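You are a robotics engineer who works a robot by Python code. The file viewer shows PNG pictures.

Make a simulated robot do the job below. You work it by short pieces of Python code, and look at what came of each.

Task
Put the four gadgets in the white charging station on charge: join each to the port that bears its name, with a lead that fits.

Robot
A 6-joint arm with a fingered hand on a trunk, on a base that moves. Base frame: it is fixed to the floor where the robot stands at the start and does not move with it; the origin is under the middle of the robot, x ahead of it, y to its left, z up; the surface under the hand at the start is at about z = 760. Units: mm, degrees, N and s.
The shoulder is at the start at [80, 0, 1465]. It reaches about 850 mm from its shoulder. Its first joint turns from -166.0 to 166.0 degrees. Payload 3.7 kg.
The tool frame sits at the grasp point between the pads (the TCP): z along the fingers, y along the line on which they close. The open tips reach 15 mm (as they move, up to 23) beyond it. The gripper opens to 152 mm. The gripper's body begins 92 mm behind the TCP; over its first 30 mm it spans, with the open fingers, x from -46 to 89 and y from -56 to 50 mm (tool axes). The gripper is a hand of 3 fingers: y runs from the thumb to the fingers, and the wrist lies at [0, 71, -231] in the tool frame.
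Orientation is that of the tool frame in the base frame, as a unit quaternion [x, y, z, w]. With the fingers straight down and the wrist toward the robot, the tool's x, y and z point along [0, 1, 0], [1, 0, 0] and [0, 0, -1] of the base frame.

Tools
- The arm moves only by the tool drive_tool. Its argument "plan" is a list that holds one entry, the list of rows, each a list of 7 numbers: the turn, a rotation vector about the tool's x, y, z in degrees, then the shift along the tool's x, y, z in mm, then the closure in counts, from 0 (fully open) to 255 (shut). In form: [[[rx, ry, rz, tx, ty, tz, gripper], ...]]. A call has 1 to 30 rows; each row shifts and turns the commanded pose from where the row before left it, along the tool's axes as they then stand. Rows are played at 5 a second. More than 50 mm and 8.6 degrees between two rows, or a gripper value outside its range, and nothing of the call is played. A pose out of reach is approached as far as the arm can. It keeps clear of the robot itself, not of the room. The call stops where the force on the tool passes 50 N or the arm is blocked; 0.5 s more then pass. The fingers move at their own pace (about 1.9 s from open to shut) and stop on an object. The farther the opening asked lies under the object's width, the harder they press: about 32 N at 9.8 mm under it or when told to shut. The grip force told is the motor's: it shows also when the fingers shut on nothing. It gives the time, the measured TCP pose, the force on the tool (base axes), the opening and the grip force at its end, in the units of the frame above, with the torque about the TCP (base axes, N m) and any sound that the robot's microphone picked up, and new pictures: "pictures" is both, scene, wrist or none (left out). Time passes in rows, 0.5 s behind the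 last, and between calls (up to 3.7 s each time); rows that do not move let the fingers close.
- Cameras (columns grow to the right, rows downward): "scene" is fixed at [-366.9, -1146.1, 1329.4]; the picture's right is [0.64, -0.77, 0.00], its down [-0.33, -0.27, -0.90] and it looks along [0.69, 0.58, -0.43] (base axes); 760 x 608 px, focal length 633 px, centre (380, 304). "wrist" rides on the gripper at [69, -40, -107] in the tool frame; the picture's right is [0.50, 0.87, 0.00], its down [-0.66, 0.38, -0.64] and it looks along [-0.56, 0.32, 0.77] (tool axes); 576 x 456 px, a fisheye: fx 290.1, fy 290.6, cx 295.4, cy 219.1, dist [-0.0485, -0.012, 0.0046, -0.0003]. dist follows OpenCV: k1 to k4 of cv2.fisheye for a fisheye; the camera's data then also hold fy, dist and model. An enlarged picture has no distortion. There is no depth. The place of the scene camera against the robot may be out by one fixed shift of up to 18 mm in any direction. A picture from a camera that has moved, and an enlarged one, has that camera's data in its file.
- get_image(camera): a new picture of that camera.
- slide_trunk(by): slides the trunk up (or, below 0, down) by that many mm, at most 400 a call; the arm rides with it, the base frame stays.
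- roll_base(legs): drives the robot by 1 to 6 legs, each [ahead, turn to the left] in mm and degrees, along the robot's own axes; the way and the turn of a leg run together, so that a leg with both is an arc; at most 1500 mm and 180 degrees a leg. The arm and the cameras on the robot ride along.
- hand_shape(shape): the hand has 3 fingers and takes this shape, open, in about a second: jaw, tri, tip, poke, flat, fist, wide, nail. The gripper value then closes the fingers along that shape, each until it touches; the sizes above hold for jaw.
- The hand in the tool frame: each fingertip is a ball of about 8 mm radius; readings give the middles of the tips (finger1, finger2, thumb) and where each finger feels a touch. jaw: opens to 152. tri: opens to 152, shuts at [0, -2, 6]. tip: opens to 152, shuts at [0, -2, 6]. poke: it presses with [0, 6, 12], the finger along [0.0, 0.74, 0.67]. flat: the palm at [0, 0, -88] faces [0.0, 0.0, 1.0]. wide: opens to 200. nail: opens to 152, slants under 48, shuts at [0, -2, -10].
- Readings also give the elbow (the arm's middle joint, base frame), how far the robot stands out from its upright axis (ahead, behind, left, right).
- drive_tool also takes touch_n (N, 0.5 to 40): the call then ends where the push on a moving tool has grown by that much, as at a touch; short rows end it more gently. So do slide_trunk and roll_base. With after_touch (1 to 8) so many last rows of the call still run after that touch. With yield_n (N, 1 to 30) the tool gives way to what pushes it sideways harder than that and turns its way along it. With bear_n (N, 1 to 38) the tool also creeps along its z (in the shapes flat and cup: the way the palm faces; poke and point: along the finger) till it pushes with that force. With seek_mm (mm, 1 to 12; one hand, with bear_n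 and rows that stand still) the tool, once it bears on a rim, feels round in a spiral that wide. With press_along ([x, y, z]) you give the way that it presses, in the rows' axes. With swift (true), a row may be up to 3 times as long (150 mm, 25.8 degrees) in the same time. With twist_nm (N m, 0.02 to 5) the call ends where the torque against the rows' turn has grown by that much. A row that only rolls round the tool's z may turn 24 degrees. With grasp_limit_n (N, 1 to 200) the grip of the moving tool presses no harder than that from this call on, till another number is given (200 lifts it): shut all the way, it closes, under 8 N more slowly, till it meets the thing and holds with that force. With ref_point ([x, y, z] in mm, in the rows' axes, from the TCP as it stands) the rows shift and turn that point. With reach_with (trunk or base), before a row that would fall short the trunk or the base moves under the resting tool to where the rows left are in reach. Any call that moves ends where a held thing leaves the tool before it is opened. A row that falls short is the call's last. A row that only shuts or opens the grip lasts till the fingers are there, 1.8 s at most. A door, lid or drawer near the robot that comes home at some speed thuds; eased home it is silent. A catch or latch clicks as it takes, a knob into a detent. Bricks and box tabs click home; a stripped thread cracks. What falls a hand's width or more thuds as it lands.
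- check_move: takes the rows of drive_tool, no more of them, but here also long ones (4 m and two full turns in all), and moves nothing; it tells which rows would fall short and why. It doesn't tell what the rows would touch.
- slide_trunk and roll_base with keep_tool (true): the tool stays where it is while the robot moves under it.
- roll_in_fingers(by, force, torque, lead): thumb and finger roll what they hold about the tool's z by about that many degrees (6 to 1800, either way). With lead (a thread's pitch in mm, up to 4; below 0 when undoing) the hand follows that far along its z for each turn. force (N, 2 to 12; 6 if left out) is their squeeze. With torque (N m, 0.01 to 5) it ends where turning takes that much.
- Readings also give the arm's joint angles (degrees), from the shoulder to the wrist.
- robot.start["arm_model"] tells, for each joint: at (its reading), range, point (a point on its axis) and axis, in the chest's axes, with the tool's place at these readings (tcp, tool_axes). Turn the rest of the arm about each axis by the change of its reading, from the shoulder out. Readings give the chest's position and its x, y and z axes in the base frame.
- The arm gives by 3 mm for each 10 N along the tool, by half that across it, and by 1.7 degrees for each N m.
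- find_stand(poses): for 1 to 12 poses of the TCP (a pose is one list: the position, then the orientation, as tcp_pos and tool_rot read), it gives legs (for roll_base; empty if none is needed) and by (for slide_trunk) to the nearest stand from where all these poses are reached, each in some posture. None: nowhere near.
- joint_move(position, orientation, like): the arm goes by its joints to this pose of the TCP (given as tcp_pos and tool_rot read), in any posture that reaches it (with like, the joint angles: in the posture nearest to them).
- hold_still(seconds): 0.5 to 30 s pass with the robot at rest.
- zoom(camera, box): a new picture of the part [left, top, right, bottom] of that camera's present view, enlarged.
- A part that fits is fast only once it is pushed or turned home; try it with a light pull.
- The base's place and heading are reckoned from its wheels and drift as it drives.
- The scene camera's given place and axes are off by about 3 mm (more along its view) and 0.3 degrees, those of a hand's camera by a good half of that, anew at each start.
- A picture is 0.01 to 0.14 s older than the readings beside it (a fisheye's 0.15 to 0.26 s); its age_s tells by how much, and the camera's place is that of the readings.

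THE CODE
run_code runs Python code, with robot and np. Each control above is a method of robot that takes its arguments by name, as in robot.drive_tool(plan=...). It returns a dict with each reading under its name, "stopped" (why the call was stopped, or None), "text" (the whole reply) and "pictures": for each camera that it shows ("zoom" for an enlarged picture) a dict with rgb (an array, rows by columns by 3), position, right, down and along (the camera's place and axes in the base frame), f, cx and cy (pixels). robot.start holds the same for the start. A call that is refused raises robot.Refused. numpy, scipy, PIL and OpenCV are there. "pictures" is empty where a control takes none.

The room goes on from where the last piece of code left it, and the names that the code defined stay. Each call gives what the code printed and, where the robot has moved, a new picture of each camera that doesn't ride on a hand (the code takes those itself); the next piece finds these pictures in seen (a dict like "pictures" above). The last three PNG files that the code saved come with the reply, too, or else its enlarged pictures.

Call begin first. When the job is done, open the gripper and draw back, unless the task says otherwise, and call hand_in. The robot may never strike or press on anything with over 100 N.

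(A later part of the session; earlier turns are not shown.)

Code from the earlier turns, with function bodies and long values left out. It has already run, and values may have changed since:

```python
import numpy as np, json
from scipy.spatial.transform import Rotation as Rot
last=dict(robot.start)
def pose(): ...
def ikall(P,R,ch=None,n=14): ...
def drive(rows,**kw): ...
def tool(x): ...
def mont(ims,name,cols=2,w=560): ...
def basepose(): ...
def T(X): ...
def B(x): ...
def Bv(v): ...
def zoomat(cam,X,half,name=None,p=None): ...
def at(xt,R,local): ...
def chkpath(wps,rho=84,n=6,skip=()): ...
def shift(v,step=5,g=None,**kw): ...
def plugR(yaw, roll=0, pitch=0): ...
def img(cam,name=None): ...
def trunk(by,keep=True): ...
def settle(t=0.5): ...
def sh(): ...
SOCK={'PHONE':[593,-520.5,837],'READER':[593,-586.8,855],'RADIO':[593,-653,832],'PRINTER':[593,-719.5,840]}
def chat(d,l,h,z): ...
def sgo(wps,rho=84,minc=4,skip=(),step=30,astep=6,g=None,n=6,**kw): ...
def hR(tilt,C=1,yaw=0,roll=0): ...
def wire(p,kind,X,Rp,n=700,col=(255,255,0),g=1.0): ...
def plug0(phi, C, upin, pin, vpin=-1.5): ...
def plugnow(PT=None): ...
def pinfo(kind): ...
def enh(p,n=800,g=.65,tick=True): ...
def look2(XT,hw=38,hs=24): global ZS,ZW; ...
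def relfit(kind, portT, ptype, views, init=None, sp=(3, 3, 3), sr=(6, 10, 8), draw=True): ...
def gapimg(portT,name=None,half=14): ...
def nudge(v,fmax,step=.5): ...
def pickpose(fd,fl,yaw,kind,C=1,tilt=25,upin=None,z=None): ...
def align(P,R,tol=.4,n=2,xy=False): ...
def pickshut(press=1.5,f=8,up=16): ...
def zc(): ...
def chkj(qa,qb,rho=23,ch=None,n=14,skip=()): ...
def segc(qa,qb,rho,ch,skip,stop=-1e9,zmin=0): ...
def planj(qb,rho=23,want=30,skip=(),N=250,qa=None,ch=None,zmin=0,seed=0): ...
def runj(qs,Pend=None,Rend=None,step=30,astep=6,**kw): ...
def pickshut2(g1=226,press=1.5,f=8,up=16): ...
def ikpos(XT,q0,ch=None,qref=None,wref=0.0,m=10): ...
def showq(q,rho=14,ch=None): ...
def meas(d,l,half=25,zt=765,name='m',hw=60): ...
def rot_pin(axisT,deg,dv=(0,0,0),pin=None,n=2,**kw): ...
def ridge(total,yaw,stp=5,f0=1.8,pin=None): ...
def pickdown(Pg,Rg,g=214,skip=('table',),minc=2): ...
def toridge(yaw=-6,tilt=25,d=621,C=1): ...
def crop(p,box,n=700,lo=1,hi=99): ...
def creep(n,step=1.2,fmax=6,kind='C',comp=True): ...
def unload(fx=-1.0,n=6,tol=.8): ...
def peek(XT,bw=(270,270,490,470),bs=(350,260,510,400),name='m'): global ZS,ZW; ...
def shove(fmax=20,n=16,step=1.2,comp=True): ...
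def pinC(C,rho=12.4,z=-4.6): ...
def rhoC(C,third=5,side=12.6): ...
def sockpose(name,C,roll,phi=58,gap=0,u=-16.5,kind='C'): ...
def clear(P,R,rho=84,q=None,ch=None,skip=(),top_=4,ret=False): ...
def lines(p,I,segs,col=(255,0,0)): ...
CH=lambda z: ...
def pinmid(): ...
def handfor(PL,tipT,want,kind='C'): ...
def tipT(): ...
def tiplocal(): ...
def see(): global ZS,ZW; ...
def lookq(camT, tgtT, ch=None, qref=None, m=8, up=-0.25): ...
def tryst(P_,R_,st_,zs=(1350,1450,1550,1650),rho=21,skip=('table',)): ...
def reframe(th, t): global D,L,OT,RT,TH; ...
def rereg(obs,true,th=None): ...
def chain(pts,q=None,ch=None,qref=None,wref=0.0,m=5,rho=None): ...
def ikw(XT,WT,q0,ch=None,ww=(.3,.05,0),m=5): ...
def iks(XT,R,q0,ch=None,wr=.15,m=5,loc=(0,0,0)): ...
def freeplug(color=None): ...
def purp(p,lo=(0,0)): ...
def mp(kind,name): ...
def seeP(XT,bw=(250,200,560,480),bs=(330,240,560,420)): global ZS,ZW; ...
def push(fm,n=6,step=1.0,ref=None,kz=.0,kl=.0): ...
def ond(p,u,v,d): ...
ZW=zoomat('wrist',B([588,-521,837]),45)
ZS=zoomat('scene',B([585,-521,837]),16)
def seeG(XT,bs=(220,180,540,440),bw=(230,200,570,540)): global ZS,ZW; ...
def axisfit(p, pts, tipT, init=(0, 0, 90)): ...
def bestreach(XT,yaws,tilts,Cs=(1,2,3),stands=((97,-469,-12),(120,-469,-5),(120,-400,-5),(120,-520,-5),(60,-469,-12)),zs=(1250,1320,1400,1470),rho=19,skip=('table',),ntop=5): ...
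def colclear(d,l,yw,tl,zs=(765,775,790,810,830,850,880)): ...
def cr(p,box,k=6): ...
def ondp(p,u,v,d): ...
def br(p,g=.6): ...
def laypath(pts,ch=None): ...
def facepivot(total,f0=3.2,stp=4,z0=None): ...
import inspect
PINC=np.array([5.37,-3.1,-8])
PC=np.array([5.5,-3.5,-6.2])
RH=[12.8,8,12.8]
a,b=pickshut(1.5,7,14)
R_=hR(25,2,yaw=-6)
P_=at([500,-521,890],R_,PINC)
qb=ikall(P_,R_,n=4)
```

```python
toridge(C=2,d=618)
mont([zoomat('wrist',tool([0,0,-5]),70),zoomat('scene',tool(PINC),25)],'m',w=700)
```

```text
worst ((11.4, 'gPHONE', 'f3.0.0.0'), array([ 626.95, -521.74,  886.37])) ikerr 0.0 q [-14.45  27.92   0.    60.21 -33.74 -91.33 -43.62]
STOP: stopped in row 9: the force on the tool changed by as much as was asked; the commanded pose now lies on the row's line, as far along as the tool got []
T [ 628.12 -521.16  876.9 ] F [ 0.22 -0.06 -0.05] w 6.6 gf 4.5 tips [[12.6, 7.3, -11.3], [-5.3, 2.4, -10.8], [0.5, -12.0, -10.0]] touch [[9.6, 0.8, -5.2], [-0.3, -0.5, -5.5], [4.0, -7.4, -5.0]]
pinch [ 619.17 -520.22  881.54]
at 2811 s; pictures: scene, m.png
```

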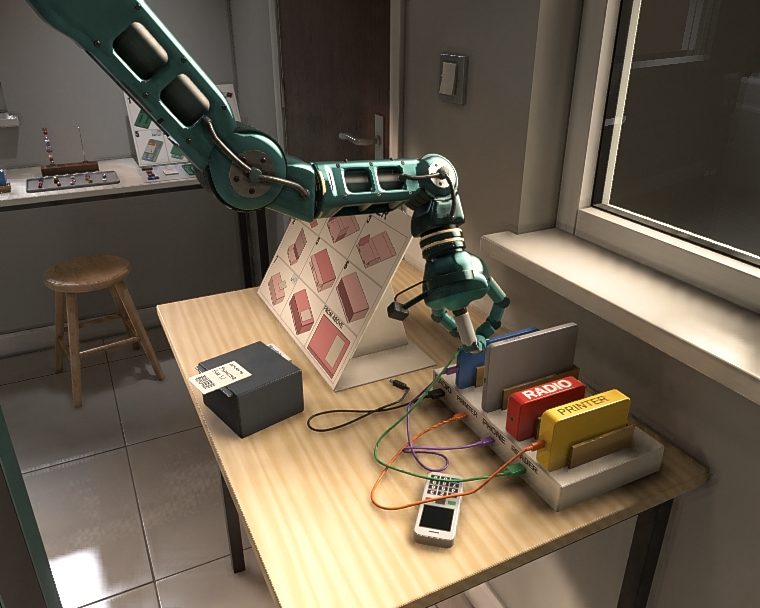

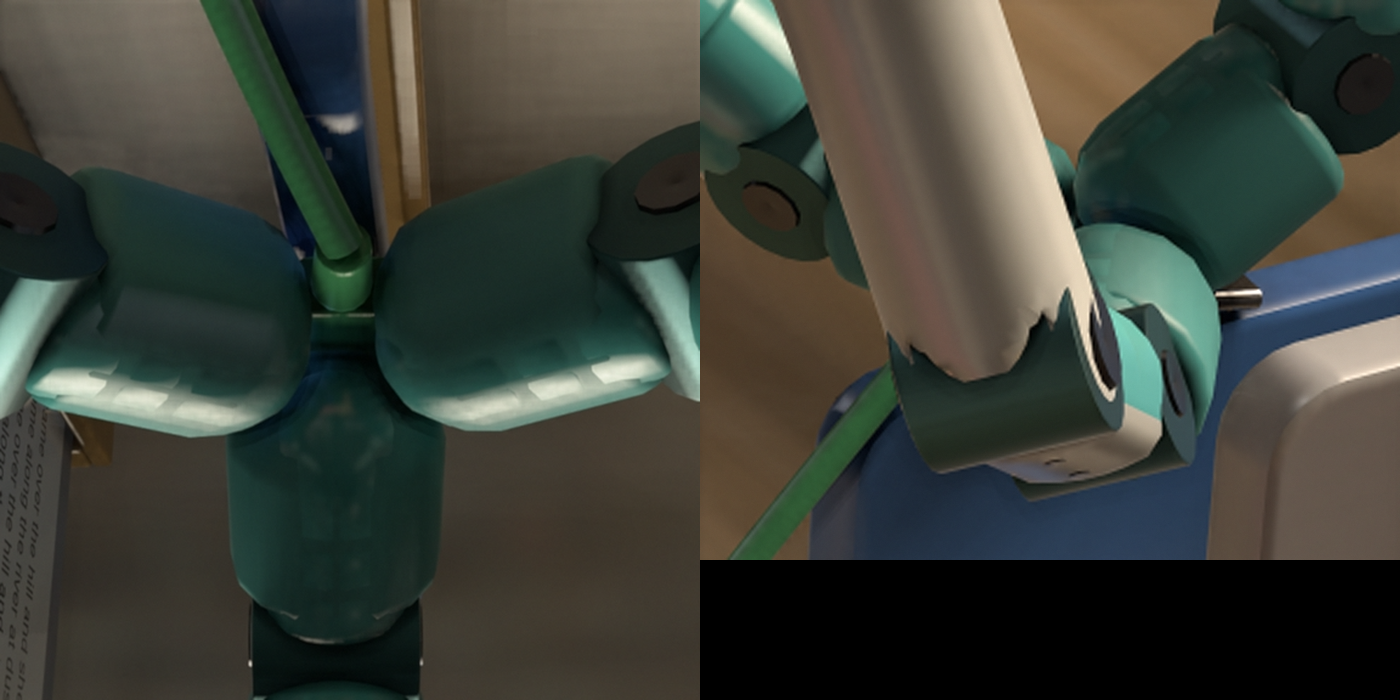

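```python
nudge([0,0,-1.2],5)
drive([[0,0,0,0,0,0,255]]*2,grasp_limit_n=2);settle();sh()
nudge([0,0,-1.0],5)
ridge(20,-6,f0=3)
mont([zoomat('wrist',tool([0,0,-5]),70),zoomat('scene',tool(PINC),25)],'m',w=700)
```

```text
[ 628.06 -521.08  876.5 ] F [ 0.05 -0.33  1.18] w 6.7 gf 4.7 [array([ 618.38, -515.37,  877.49]), array([ 625.56, -520.33,  880.49]), array([ 619.4 , -523.59,  878.57])] None [] []
T [ 628.39 -520.85  876.7 ] F [ 0.13 -0.21  1.7 ] w 7.5 gf 2.3 tips [[12.6, 7.3, -11.3], [-5.2, 3.5, -11.8], [0.5, -12.0, -10.0]] touch [[10.1, 0.2, -5.2], [-0.2, 0.1, -4.5], [4.2, -6.9, -6.5]]
[ 628.18 -521.6   875.6 ] F [ 0.25 -0.3   1.07] w 7.8 gf 1.7 [array([ 618.42, -515.51,  877.64]), array([ 626.06, -521.8 ,  880.36]), array([ 618.5 , -524.3 ,  877.21])] None [] []
30 [ 619.23 -520.58  879.64] F [-0.66 -0.21  2.77] 7.8 2.2 [[9.8, 0.2, -7.3], [-1.0, 0.8, -4.2], [4.1, -7.1, -5.6]]
35 [ 619.75 -520.86  879.45] F [-0.08 -0.01  0.48] 7.8 2.0 [[10.0, 0.3, -6.9], None, [4.5, -6.9, -6.3]]
40 [ 619.49 -520.6   878.88] F [ 0.4  -0.31  2.75] 7.9 1.8 [[9.0, 0.9, -8.2], [-1.5, 1.2, -4.3], [4.3, -7.7, -7.4]]
45 [ 619.51 -521.22  878.59] F [ 0.13 -0.32  2.96] 8.0 2.6 [[8.8, 0.8, -8.6], None, [4.1, -6.5, -7.8]]
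at 2819 s; pictures: scene, m.png
```

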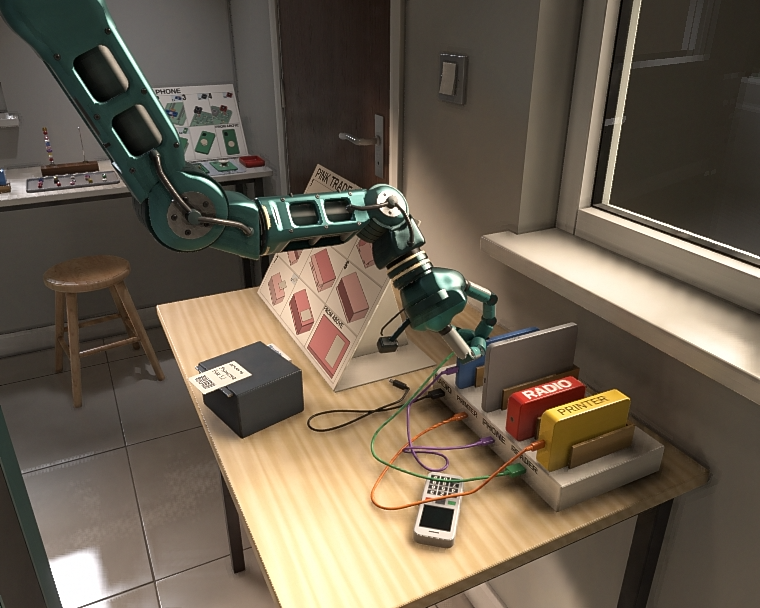

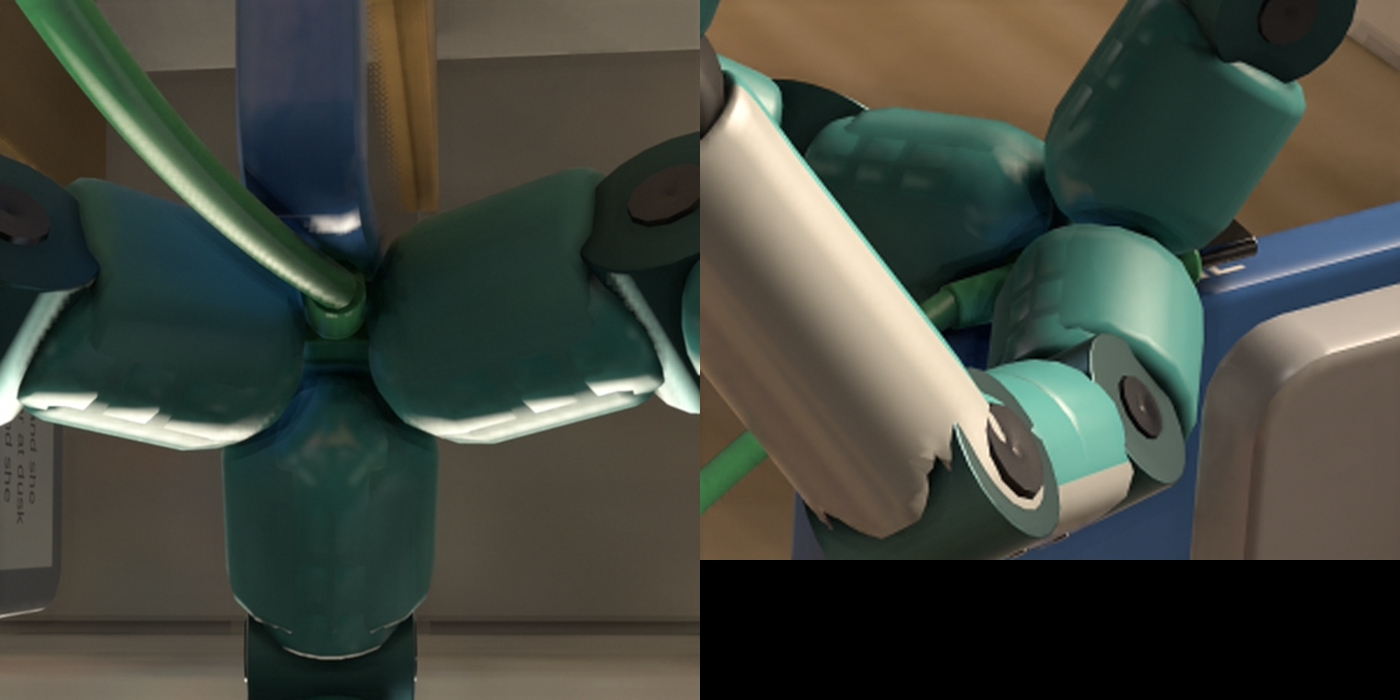

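```python
for phi in (40,45,50,55,60,65):
  for u in (-14,):
    P_,R_=sockpose('READER',2,90,phi=phi,u=u,gap=-6.8)
    out=[]
    for z in (1270,1320):
        ch=chat(*basepose(),z)
        for q in ikall(P_,R_,ch,n=4): out.append((z,q.round().tolist()))
    print(phi,clear(P_,R_,RH,q,ch),out)
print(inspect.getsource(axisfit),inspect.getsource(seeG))
```

```text
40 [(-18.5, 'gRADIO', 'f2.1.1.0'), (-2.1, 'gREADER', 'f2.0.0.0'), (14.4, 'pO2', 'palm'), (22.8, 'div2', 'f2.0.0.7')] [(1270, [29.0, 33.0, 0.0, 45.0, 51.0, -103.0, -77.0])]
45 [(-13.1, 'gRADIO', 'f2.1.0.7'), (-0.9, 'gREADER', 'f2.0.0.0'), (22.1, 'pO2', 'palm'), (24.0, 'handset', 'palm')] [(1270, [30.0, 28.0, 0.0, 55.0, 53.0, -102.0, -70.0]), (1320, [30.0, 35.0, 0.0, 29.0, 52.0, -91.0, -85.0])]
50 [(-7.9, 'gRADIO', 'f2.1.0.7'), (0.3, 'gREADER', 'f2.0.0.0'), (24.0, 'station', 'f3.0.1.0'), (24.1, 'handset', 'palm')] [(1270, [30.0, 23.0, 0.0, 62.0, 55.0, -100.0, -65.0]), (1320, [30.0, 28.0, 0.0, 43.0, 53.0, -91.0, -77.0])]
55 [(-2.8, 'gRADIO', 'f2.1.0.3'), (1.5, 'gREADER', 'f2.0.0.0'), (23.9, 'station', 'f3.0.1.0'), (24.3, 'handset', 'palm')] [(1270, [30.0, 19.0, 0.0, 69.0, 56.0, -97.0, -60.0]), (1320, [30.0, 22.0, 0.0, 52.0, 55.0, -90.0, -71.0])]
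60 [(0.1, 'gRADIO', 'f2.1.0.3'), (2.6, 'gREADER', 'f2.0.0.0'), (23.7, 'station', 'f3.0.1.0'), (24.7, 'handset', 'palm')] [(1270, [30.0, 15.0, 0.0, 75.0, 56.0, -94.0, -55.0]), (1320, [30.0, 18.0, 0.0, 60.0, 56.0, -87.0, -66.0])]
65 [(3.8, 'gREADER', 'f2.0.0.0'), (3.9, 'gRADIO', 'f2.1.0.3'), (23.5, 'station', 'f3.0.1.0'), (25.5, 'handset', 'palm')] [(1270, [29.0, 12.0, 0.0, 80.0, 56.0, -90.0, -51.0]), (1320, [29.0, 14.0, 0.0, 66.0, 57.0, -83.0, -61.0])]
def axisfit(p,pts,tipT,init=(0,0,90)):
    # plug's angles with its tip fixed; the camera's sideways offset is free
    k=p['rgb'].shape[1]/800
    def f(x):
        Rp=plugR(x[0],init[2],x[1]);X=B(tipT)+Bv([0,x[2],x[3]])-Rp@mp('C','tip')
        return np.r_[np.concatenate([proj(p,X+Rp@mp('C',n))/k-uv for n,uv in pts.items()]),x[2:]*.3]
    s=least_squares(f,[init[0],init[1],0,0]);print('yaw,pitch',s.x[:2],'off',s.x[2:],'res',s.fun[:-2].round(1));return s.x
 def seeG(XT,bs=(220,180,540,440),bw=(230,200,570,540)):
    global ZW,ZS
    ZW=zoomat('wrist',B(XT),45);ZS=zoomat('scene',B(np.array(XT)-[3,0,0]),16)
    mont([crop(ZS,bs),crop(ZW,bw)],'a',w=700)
at 2819 s; pictures: none, as the robot has not moved
```

```python
def seeR():
    x=T(tool(PINC));p=zoomat('scene',B([x[0]+2,x[1],878]),20)
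    Rp=plugR(-6);X=B([x[0],x[1],877.3])+Rp@[12.5,0,0]
    return wire(p,'C',X,Rp,g=.6)
i0=seeR()
drive([[0,0,0,0,0,0,255]]*3,grasp_limit_n=1);settle();sh()
i1=seeR()
ridge(10,-6,f0=2.6)
i2=seeR()
mont([i0,i1,i2],'m',cols=3,w=600)
```

```text
T [ 629.41 -522.33  877.6 ] F [ 0.07 -0.38  3.69] w 7.4 gf 1.1 tips [[12.1, 7.7, -10.1], [-6.5, 3.8, -10.3], [0.2, -11.9, -9.5]] touch [[9.5, 1.1, -7.7], None, [4.0, -8.0, -8.8]]
50 [ 619.94 -519.61  879.87] F [ 0.18 -0.03  2.8 ] 7.3 1.5 [[9.6, 0.7, -6.8], None, [4.1, -7.8, -8.3]]
55 [ 618.35 -520.85  879.53] F [-0.59 -0.22  2.42] 7.3 1.6 [[9.6, 0.8, -6.8], None, [3.7, -8.5, -7.7]]
at 2823 s; pictures: scene, m.png
```

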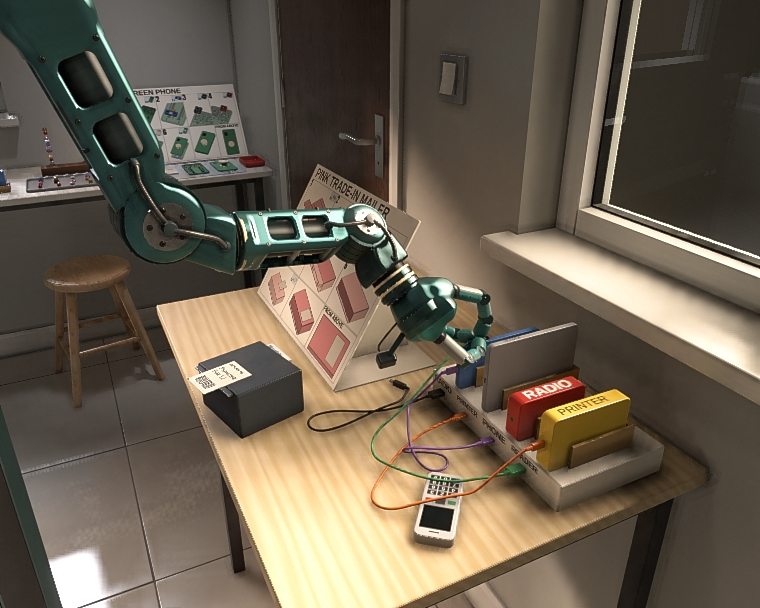

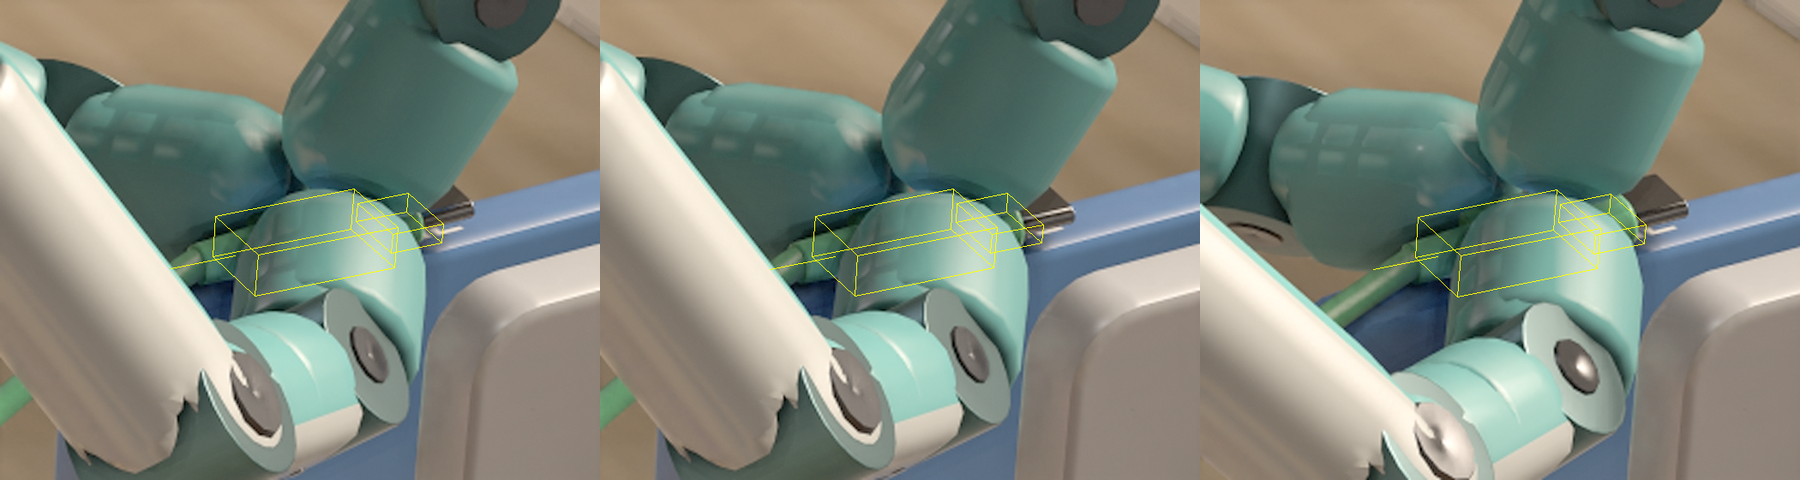

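```python
ridge(8,-6,stp=4,f0=3.2)
i0=seeR()
drive([[0,0,0,0,0,0,255]]*3,grasp_limit_n=4);settle();sh()
i1=seeR()
mont([i0,i1,enh(zoomat('wrist',tool([0,0,-5]),55),600)],'m',cols=3,w=600)
```

```text
59 [ 618.33 -520.91  879.19] F [-0.29 -0.2   4.02] 7.3 0.7 [[9.7, 1.4, -8.4], None, [4.1, -7.9, -9.2]]
63 [ 619.23 -520.87  879.38] F [-0.69 -0.3   3.34] 7.2 0.8 [[10.3, 1.0, -6.9], None, [4.1, -7.7, -7.9]]
T [ 629.13 -521.92  881.1 ] F [-0.37  0.1   2.9 ] w 6.8 gf 3.5 tips [[12.1, 7.7, -10.1], [-4.7, 2.3, -10.8], [-0.1, -12.7, -10.3]] touch [[8.7, 0.6, -7.5], None, [3.3, -8.3, -6.6]]
at 2827 s; pictures: scene, m.png
```

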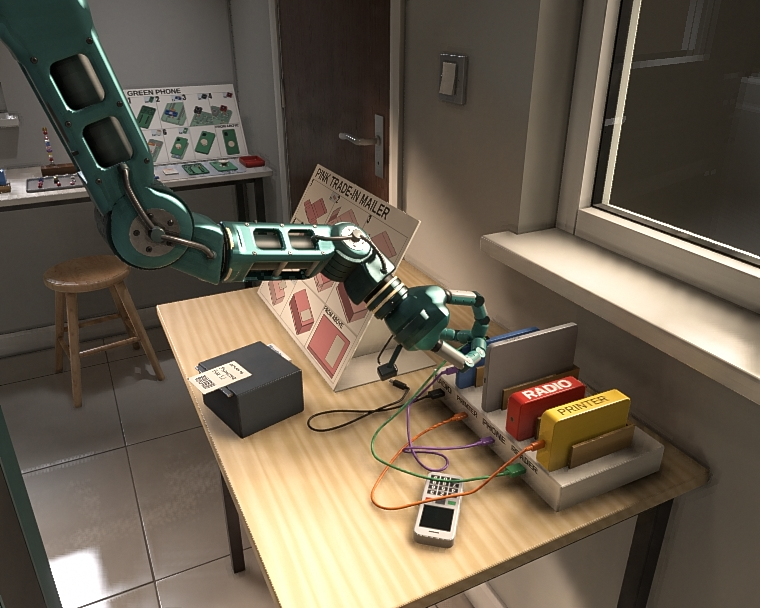

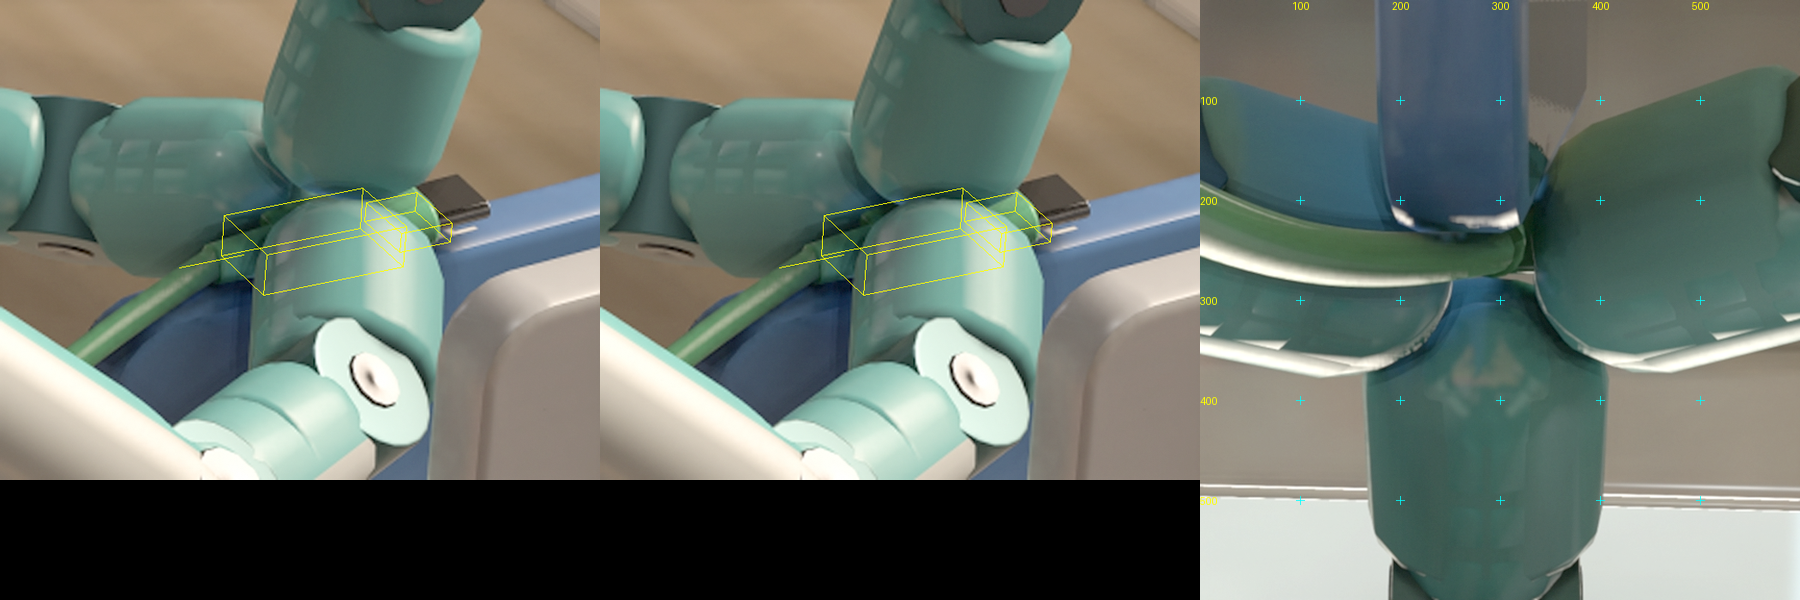

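```python
drive([[0,0,0,0,0,0,255]]*2,grasp_limit_n=7);settle();sh()
shift([0,0,16],step=2);settle();sh()
shift([-80,0,0],step=8);settle();sh()
PLG=plug0(59,2,-16,PINC,-1.8)
X,Rp=plugnow();look2(T(X),hw=45,hs=20)
mont([wire(ZW,'C',X,Rp,g=.6),wire(ZS,'C',X,Rp,g=.6)],'m',w=700)
```

```text
T [ 629.27 -521.95  880.9 ] F [ 0.41 -0.19  2.67] w 6.7 gf 6.8 tips [[12.1, 7.7, -10.1], [-3.0, 1.6, -13.5], [-0.3, -12.4, -10.3]] touch [[8.9, 1.2, -6.4], None, [3.1, -6.7, -5.5]]
T [ 629.38 -521.75  895.2 ] F [-0.37 -0.16 -0.28] w 6.9 gf 3.6 tips [[12.1, 7.7, -10.1], [-4.2, 2.8, -12.2], [-0.2, -12.4, -10.6]] touch [[9.3, 0.9, -5.0], None, [4.1, -7.8, -7.8]]
T [ 550.38 -521.57  896.3 ] F [-0.21  0.05  0.24] w 7.1 gf 3.8 tips [[12.1, 7.7, -10.1], [-5.3, 2.6, -11.7], [-0.2, -12.4, -10.6]] touch [[8.7, 0.8, -8.2], None, [3.9, -8.1, -7.5]]
at 2833 s; pictures: scene, zw.png, zs.png, m.png
```

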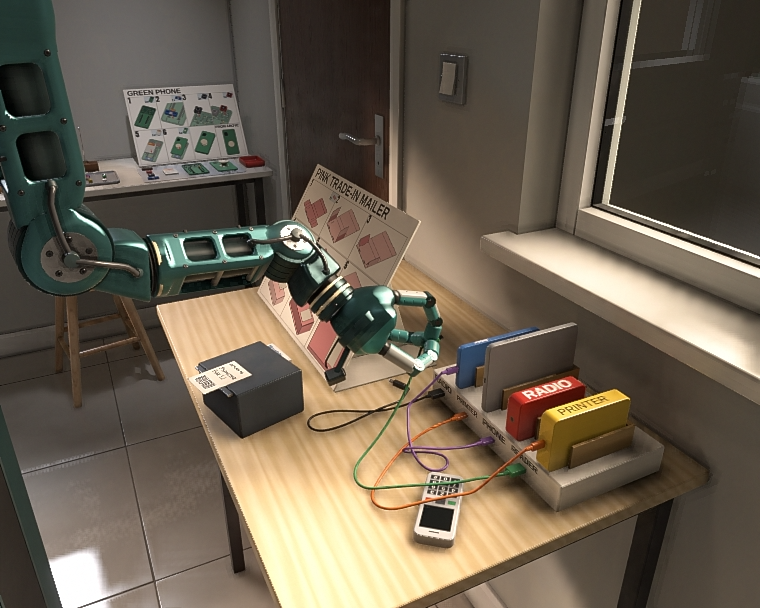

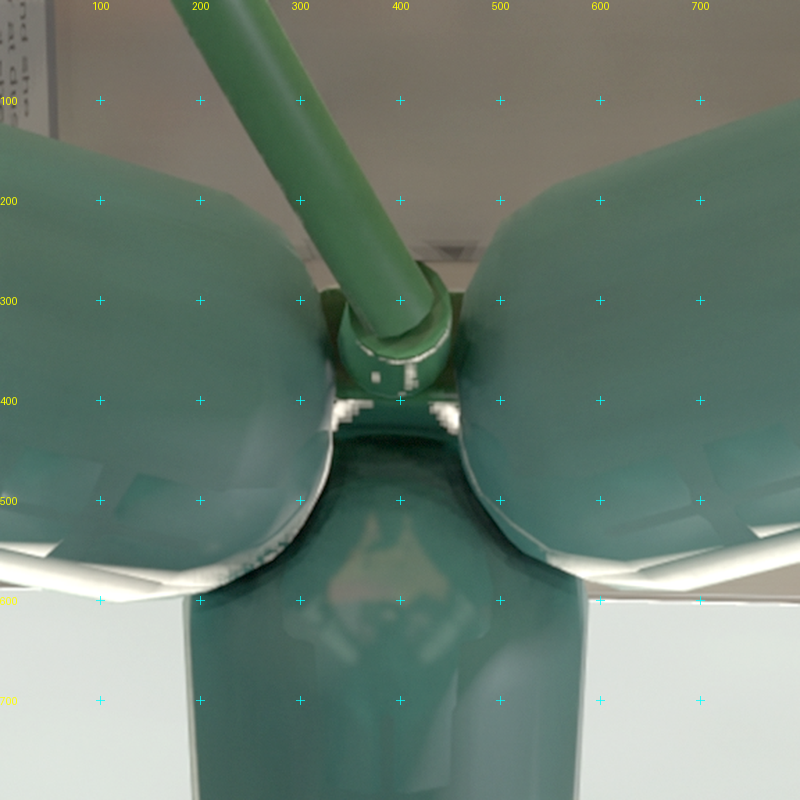

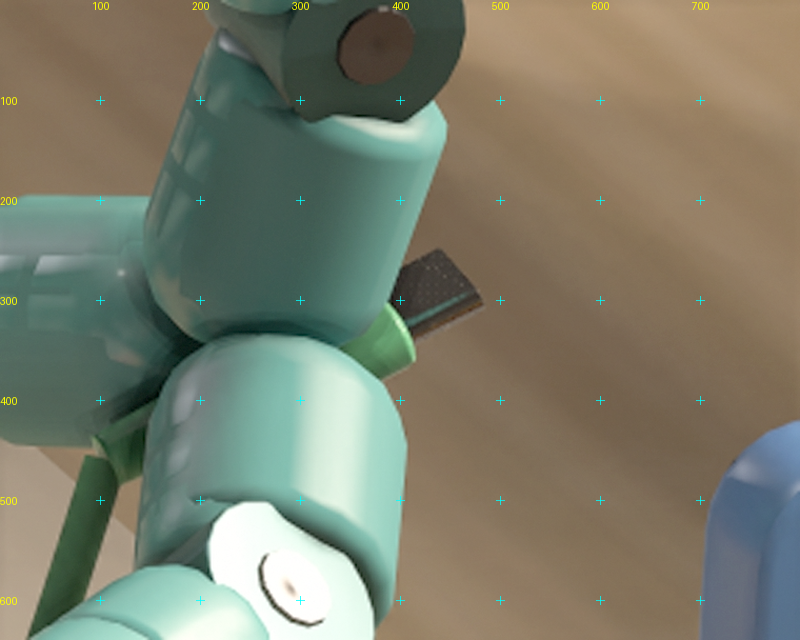

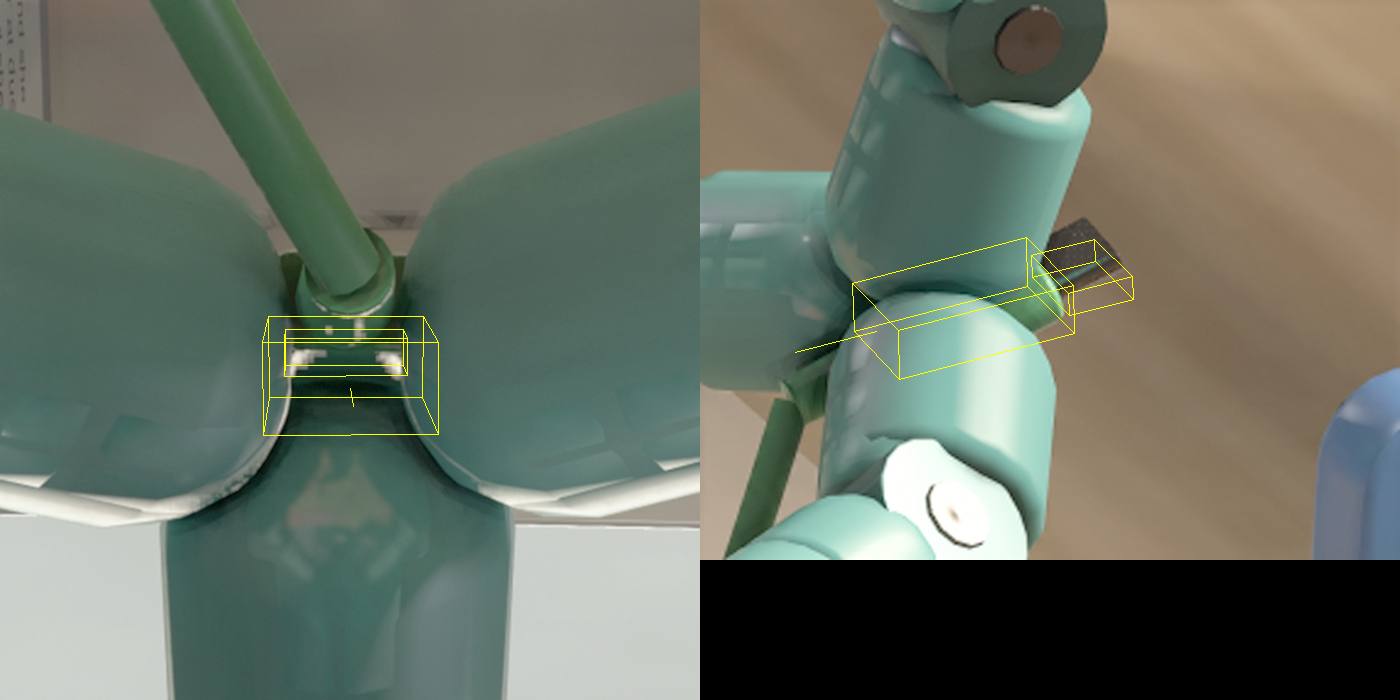

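```python
PLG=plug0(44,2,-15.3,PINC,-0.3)
X,Rp=plugnow();mont([wire(ZW,'C',X,Rp,g=.6),wire(ZS,'C',X,Rp,g=.6)],'m',w=600)
trunk(1300-last['chest position'][2]);settle();sh()
P1,R1=sockpose('READER',2,90,phi=56,u=-15.5,gap=32)
P,R=pose()
Rm=Rot.from_rotvec(Rot.from_matrix(R1@R.T).as_rotvec()*.5).as_matrix()@R
c,e=chkpath([(at([535,-560,885],Rm,PINC),Rm),(P1,R1)],rho=RH,n=8)
```

```text
trunk None 1299.0
T [ 550.4  -521.43  896.3 ] F [-0.1   0.1  -0.06] w 7.1 gf 3.7 tips [[12.1, 7.7, -10.1], [-5.3, 2.6, -11.7], [-0.2, -12.4, -10.6]] touch [[8.7, 0.3, -6.2], None, [4.1, -7.8, -8.2]]
worst ((23.6, 'handset', 'palm'), array([ 548.8 , -587.47,  855.  ])) ikerr 0.0 q [ 34.46  14.59   0.    69.57  54.7  -97.56 -65.25]
at 2837 s; pictures: scene, m.png
```

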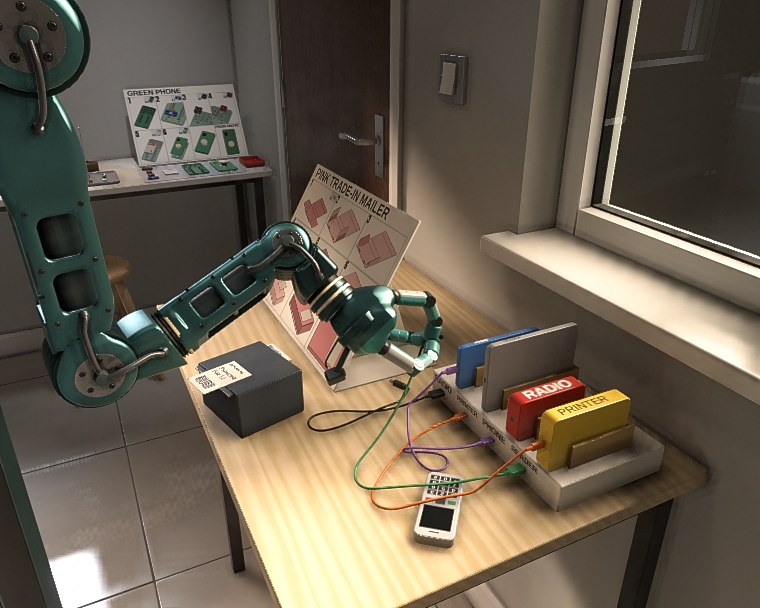

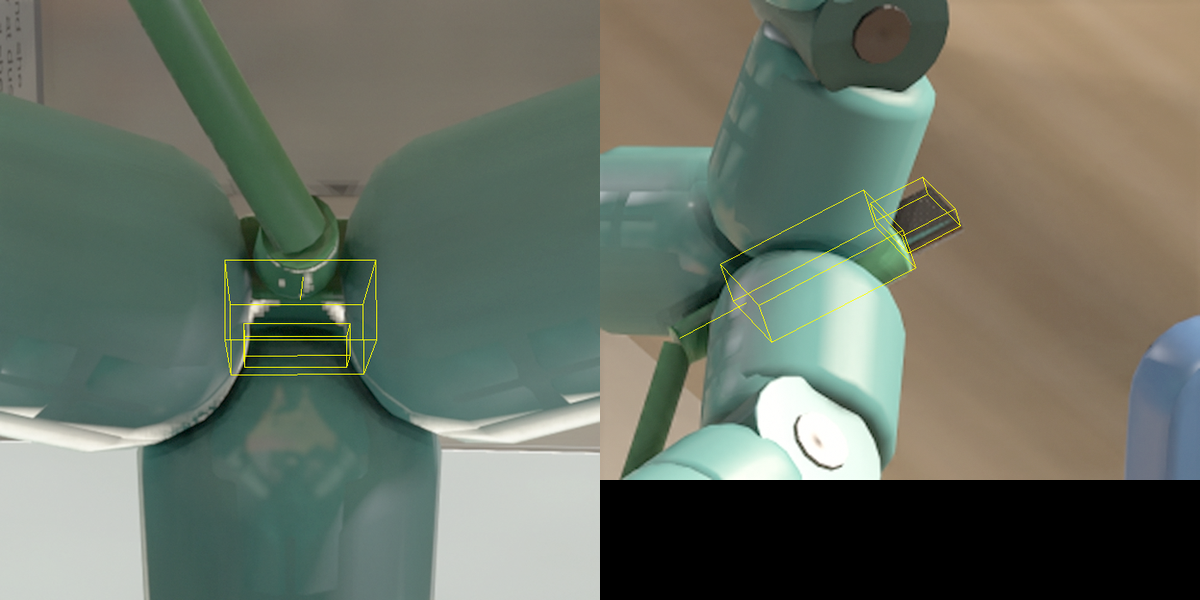

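```python
sgo([(at([535,-560,885],Rm,PINC),Rm),(P1,R1)],rho=RH,step=12,astep=4,n=4);settle();sh()
PLG=plug0(44,2,-15.3,PINC,1.2)
X,Rp=plugnow();pinfo('C')
look2([578,-588,855],hw=70,hs=30);img('wrist','w');
```

```text
worst ((23.6, 'handset', 'palm'), array([ 548.8 , -587.47,  855.  ])) ikerr 0.0 q [ 34.46  14.59   0.    69.57  54.7  -97.56 -65.25]
T [ 548.69 -588.14  854.7 ] F [-0.27 -0.43 -0.26] w 6.5 gf 2.4 tips [[12.1, 7.7, -10.1], [-5.3, 2.6, -11.7], [0.5, -11.3, -10.3]] touch [[8.9, 0.9, -6.8], None, [4.2, -8.1, -6.0]]
tip [ 560.44 -590.94  854.65] yaw,pitch,roll [-12.25  -0.23  89.53]
at 2842 s; pictures: scene, zw.png, zs.png, w.png
```

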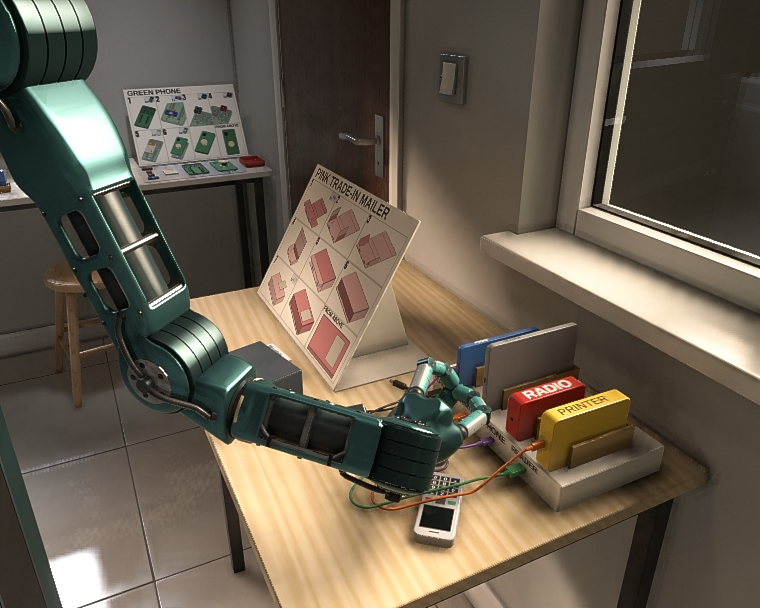

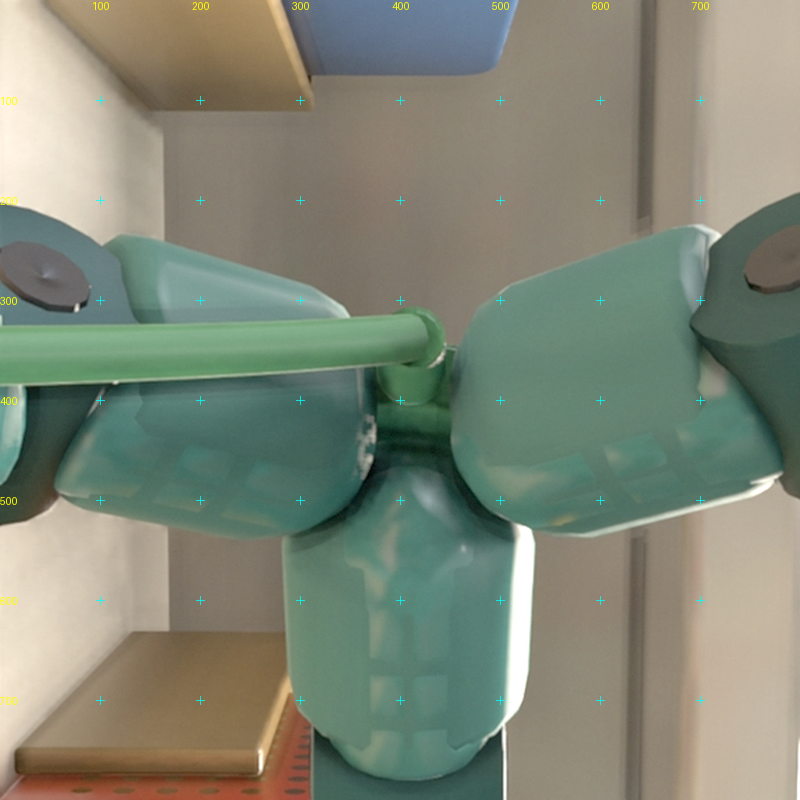

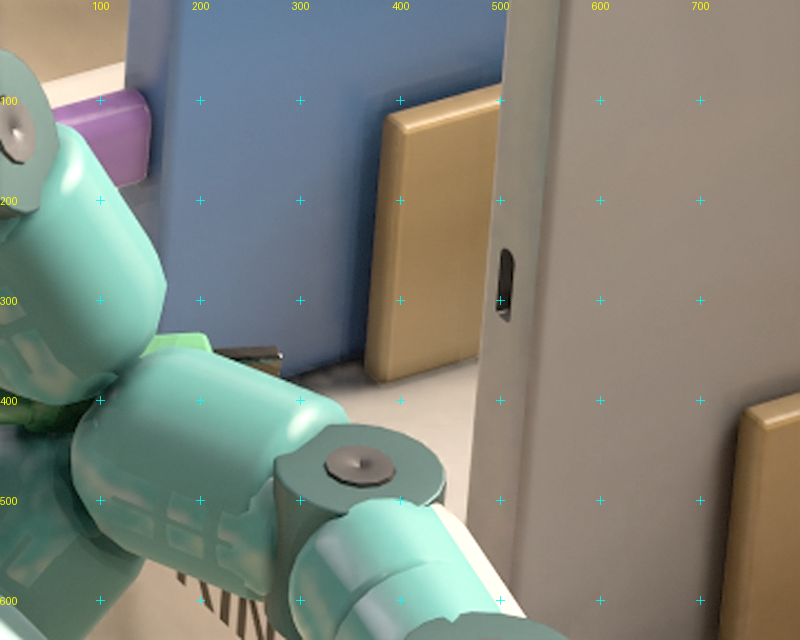

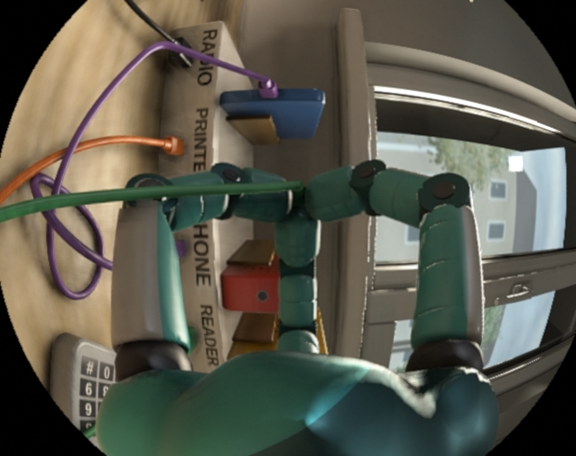

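```python
P,R=pose()
sgo([(P+Bv([10,-24,0]),R)],rho=RH,step=5);settle();sh()
X,Rp=plugnow();pinfo('C')
ZW=zoomat('wrist',B([580,-598,855]),60);ZS=zoomat('scene',B([580,-600,855]),26)
enh(ZW).save('zw.png');enh(ZS).save('zs.png')
mont([wire(ZW,'C',X,Rp,g=.6),wire(ZS,'C',X,Rp,g=.6)],'m',w=600)
```

```text
worst ((22.3, 'gRADIO', 'f2.0.1.0'), array([ 558.69, -612.14,  854.7 ])) ikerr 0.0 q [ 35.78  19.28   0.    62.87  53.76 -97.14 -67.57]
T [ 557.87 -611.55  855.2 ] F [ 0.32  0.06 -0.27] w 6.5 gf 3.3 tips [[12.1, 7.7, -10.1], [-5.3, 2.6, -11.7], [0.5, -11.3, -10.3]] touch [[8.7, 0.7, -6.1], None, [4.5, -8.1, -5.8]]
tip [ 569.62 -614.36  855.15] yaw,pitch,roll [-12.25  -0.23  89.53]
at 2844 s; pictures: scene, zw.png, zs.png, m.png
```

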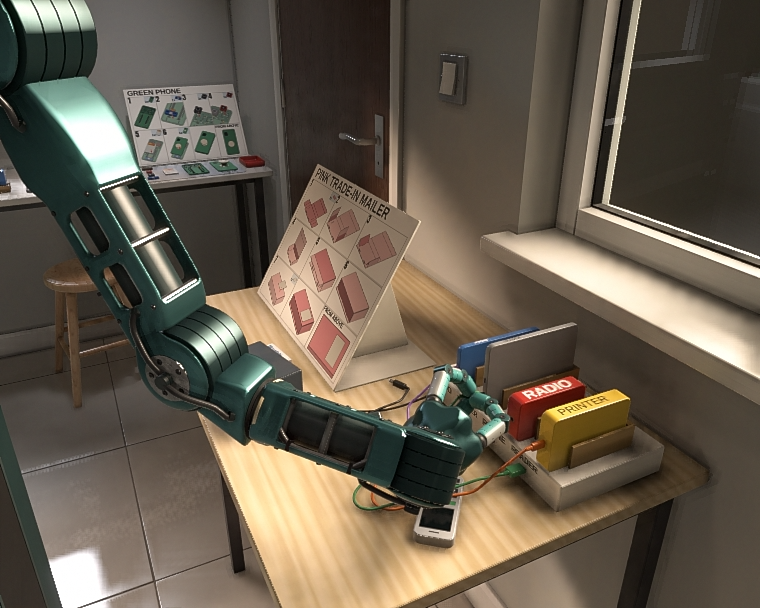

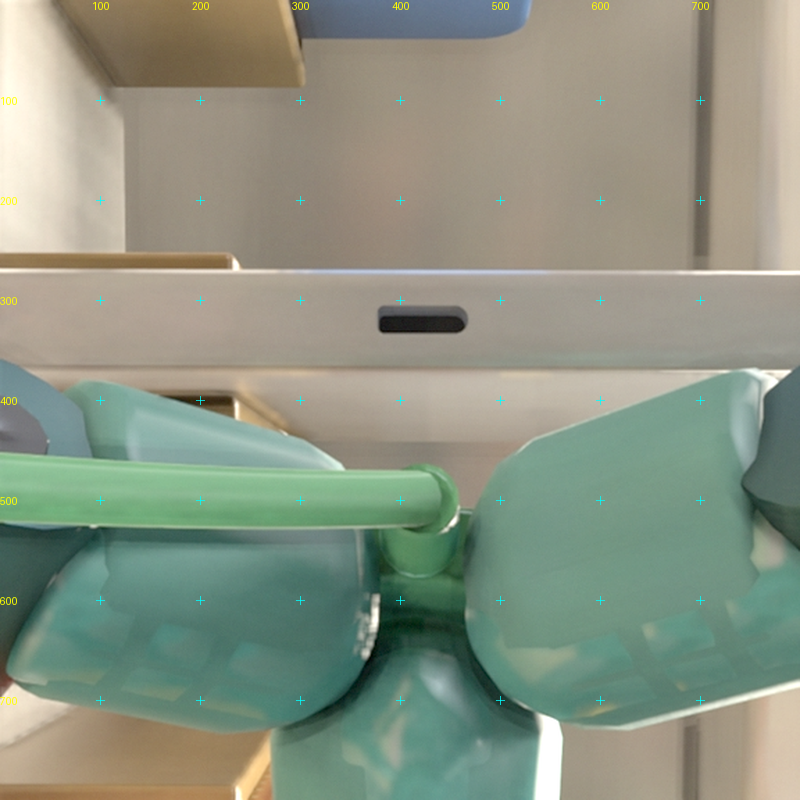

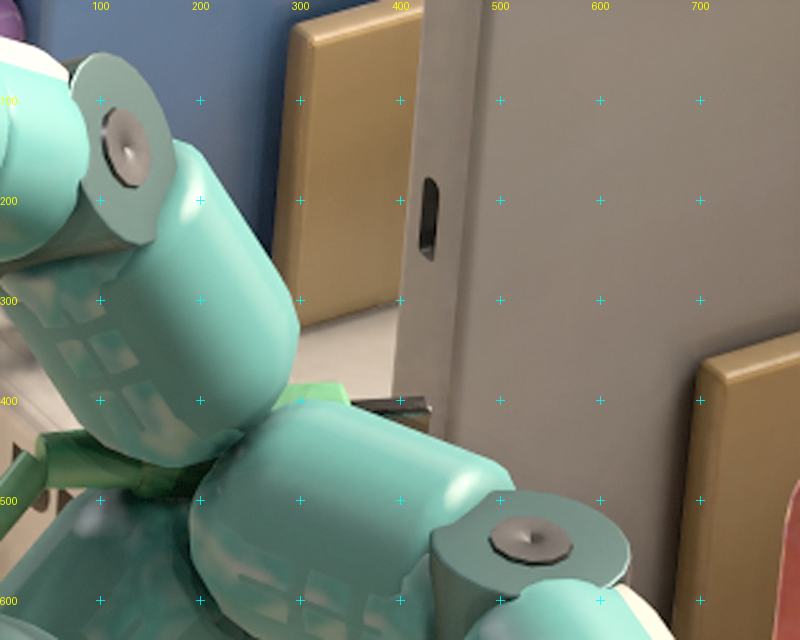

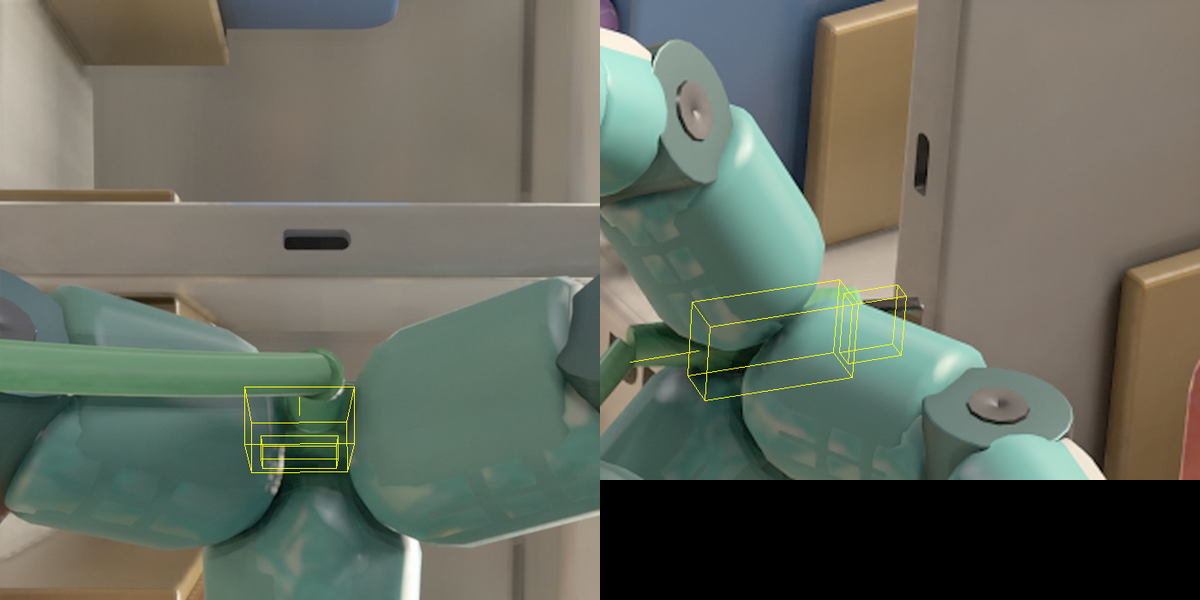

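```python
v=[(ZW,{'tl':(468,306),'tr':(468,333),'bl':(378,306),'br':(378,333)},{'relief':(428,497),'relief0':(421,548)}),
   (ZS,{'cc':(429.5,219),'tc':(432,178),'bc':(427,260)},{'tip_tl':(431,408),'tip_bl':(424,396),'L_bl':(352,400),'bf_bl':(341,383),'bf_tl':(351,403),'relief':(43,457)})]
PL,off,ang=relfit('C',SOCK['READER'],'gC',v,sr=(4,15,6))
print(PL[0]+PL[1]@[-15,0,0],PL[1].T@(PINC-PL[0]),PL[1].T@(PC-PL[0]))
```

```text
tip-port [-22.47 -30.36   0.19] yaw,pitch,roll [-23.78   0.48  81.48] maxres 1.5 camoff [array([ 1.84,  1.51, -2.16]), array([0.31, 0.21, 0.31])]
[ 5.69 -3.52 -4.29] [-16.58  -0.25   3.39] [-15.88  -0.3    1.68]
at 2844 s; pictures: m.png
```

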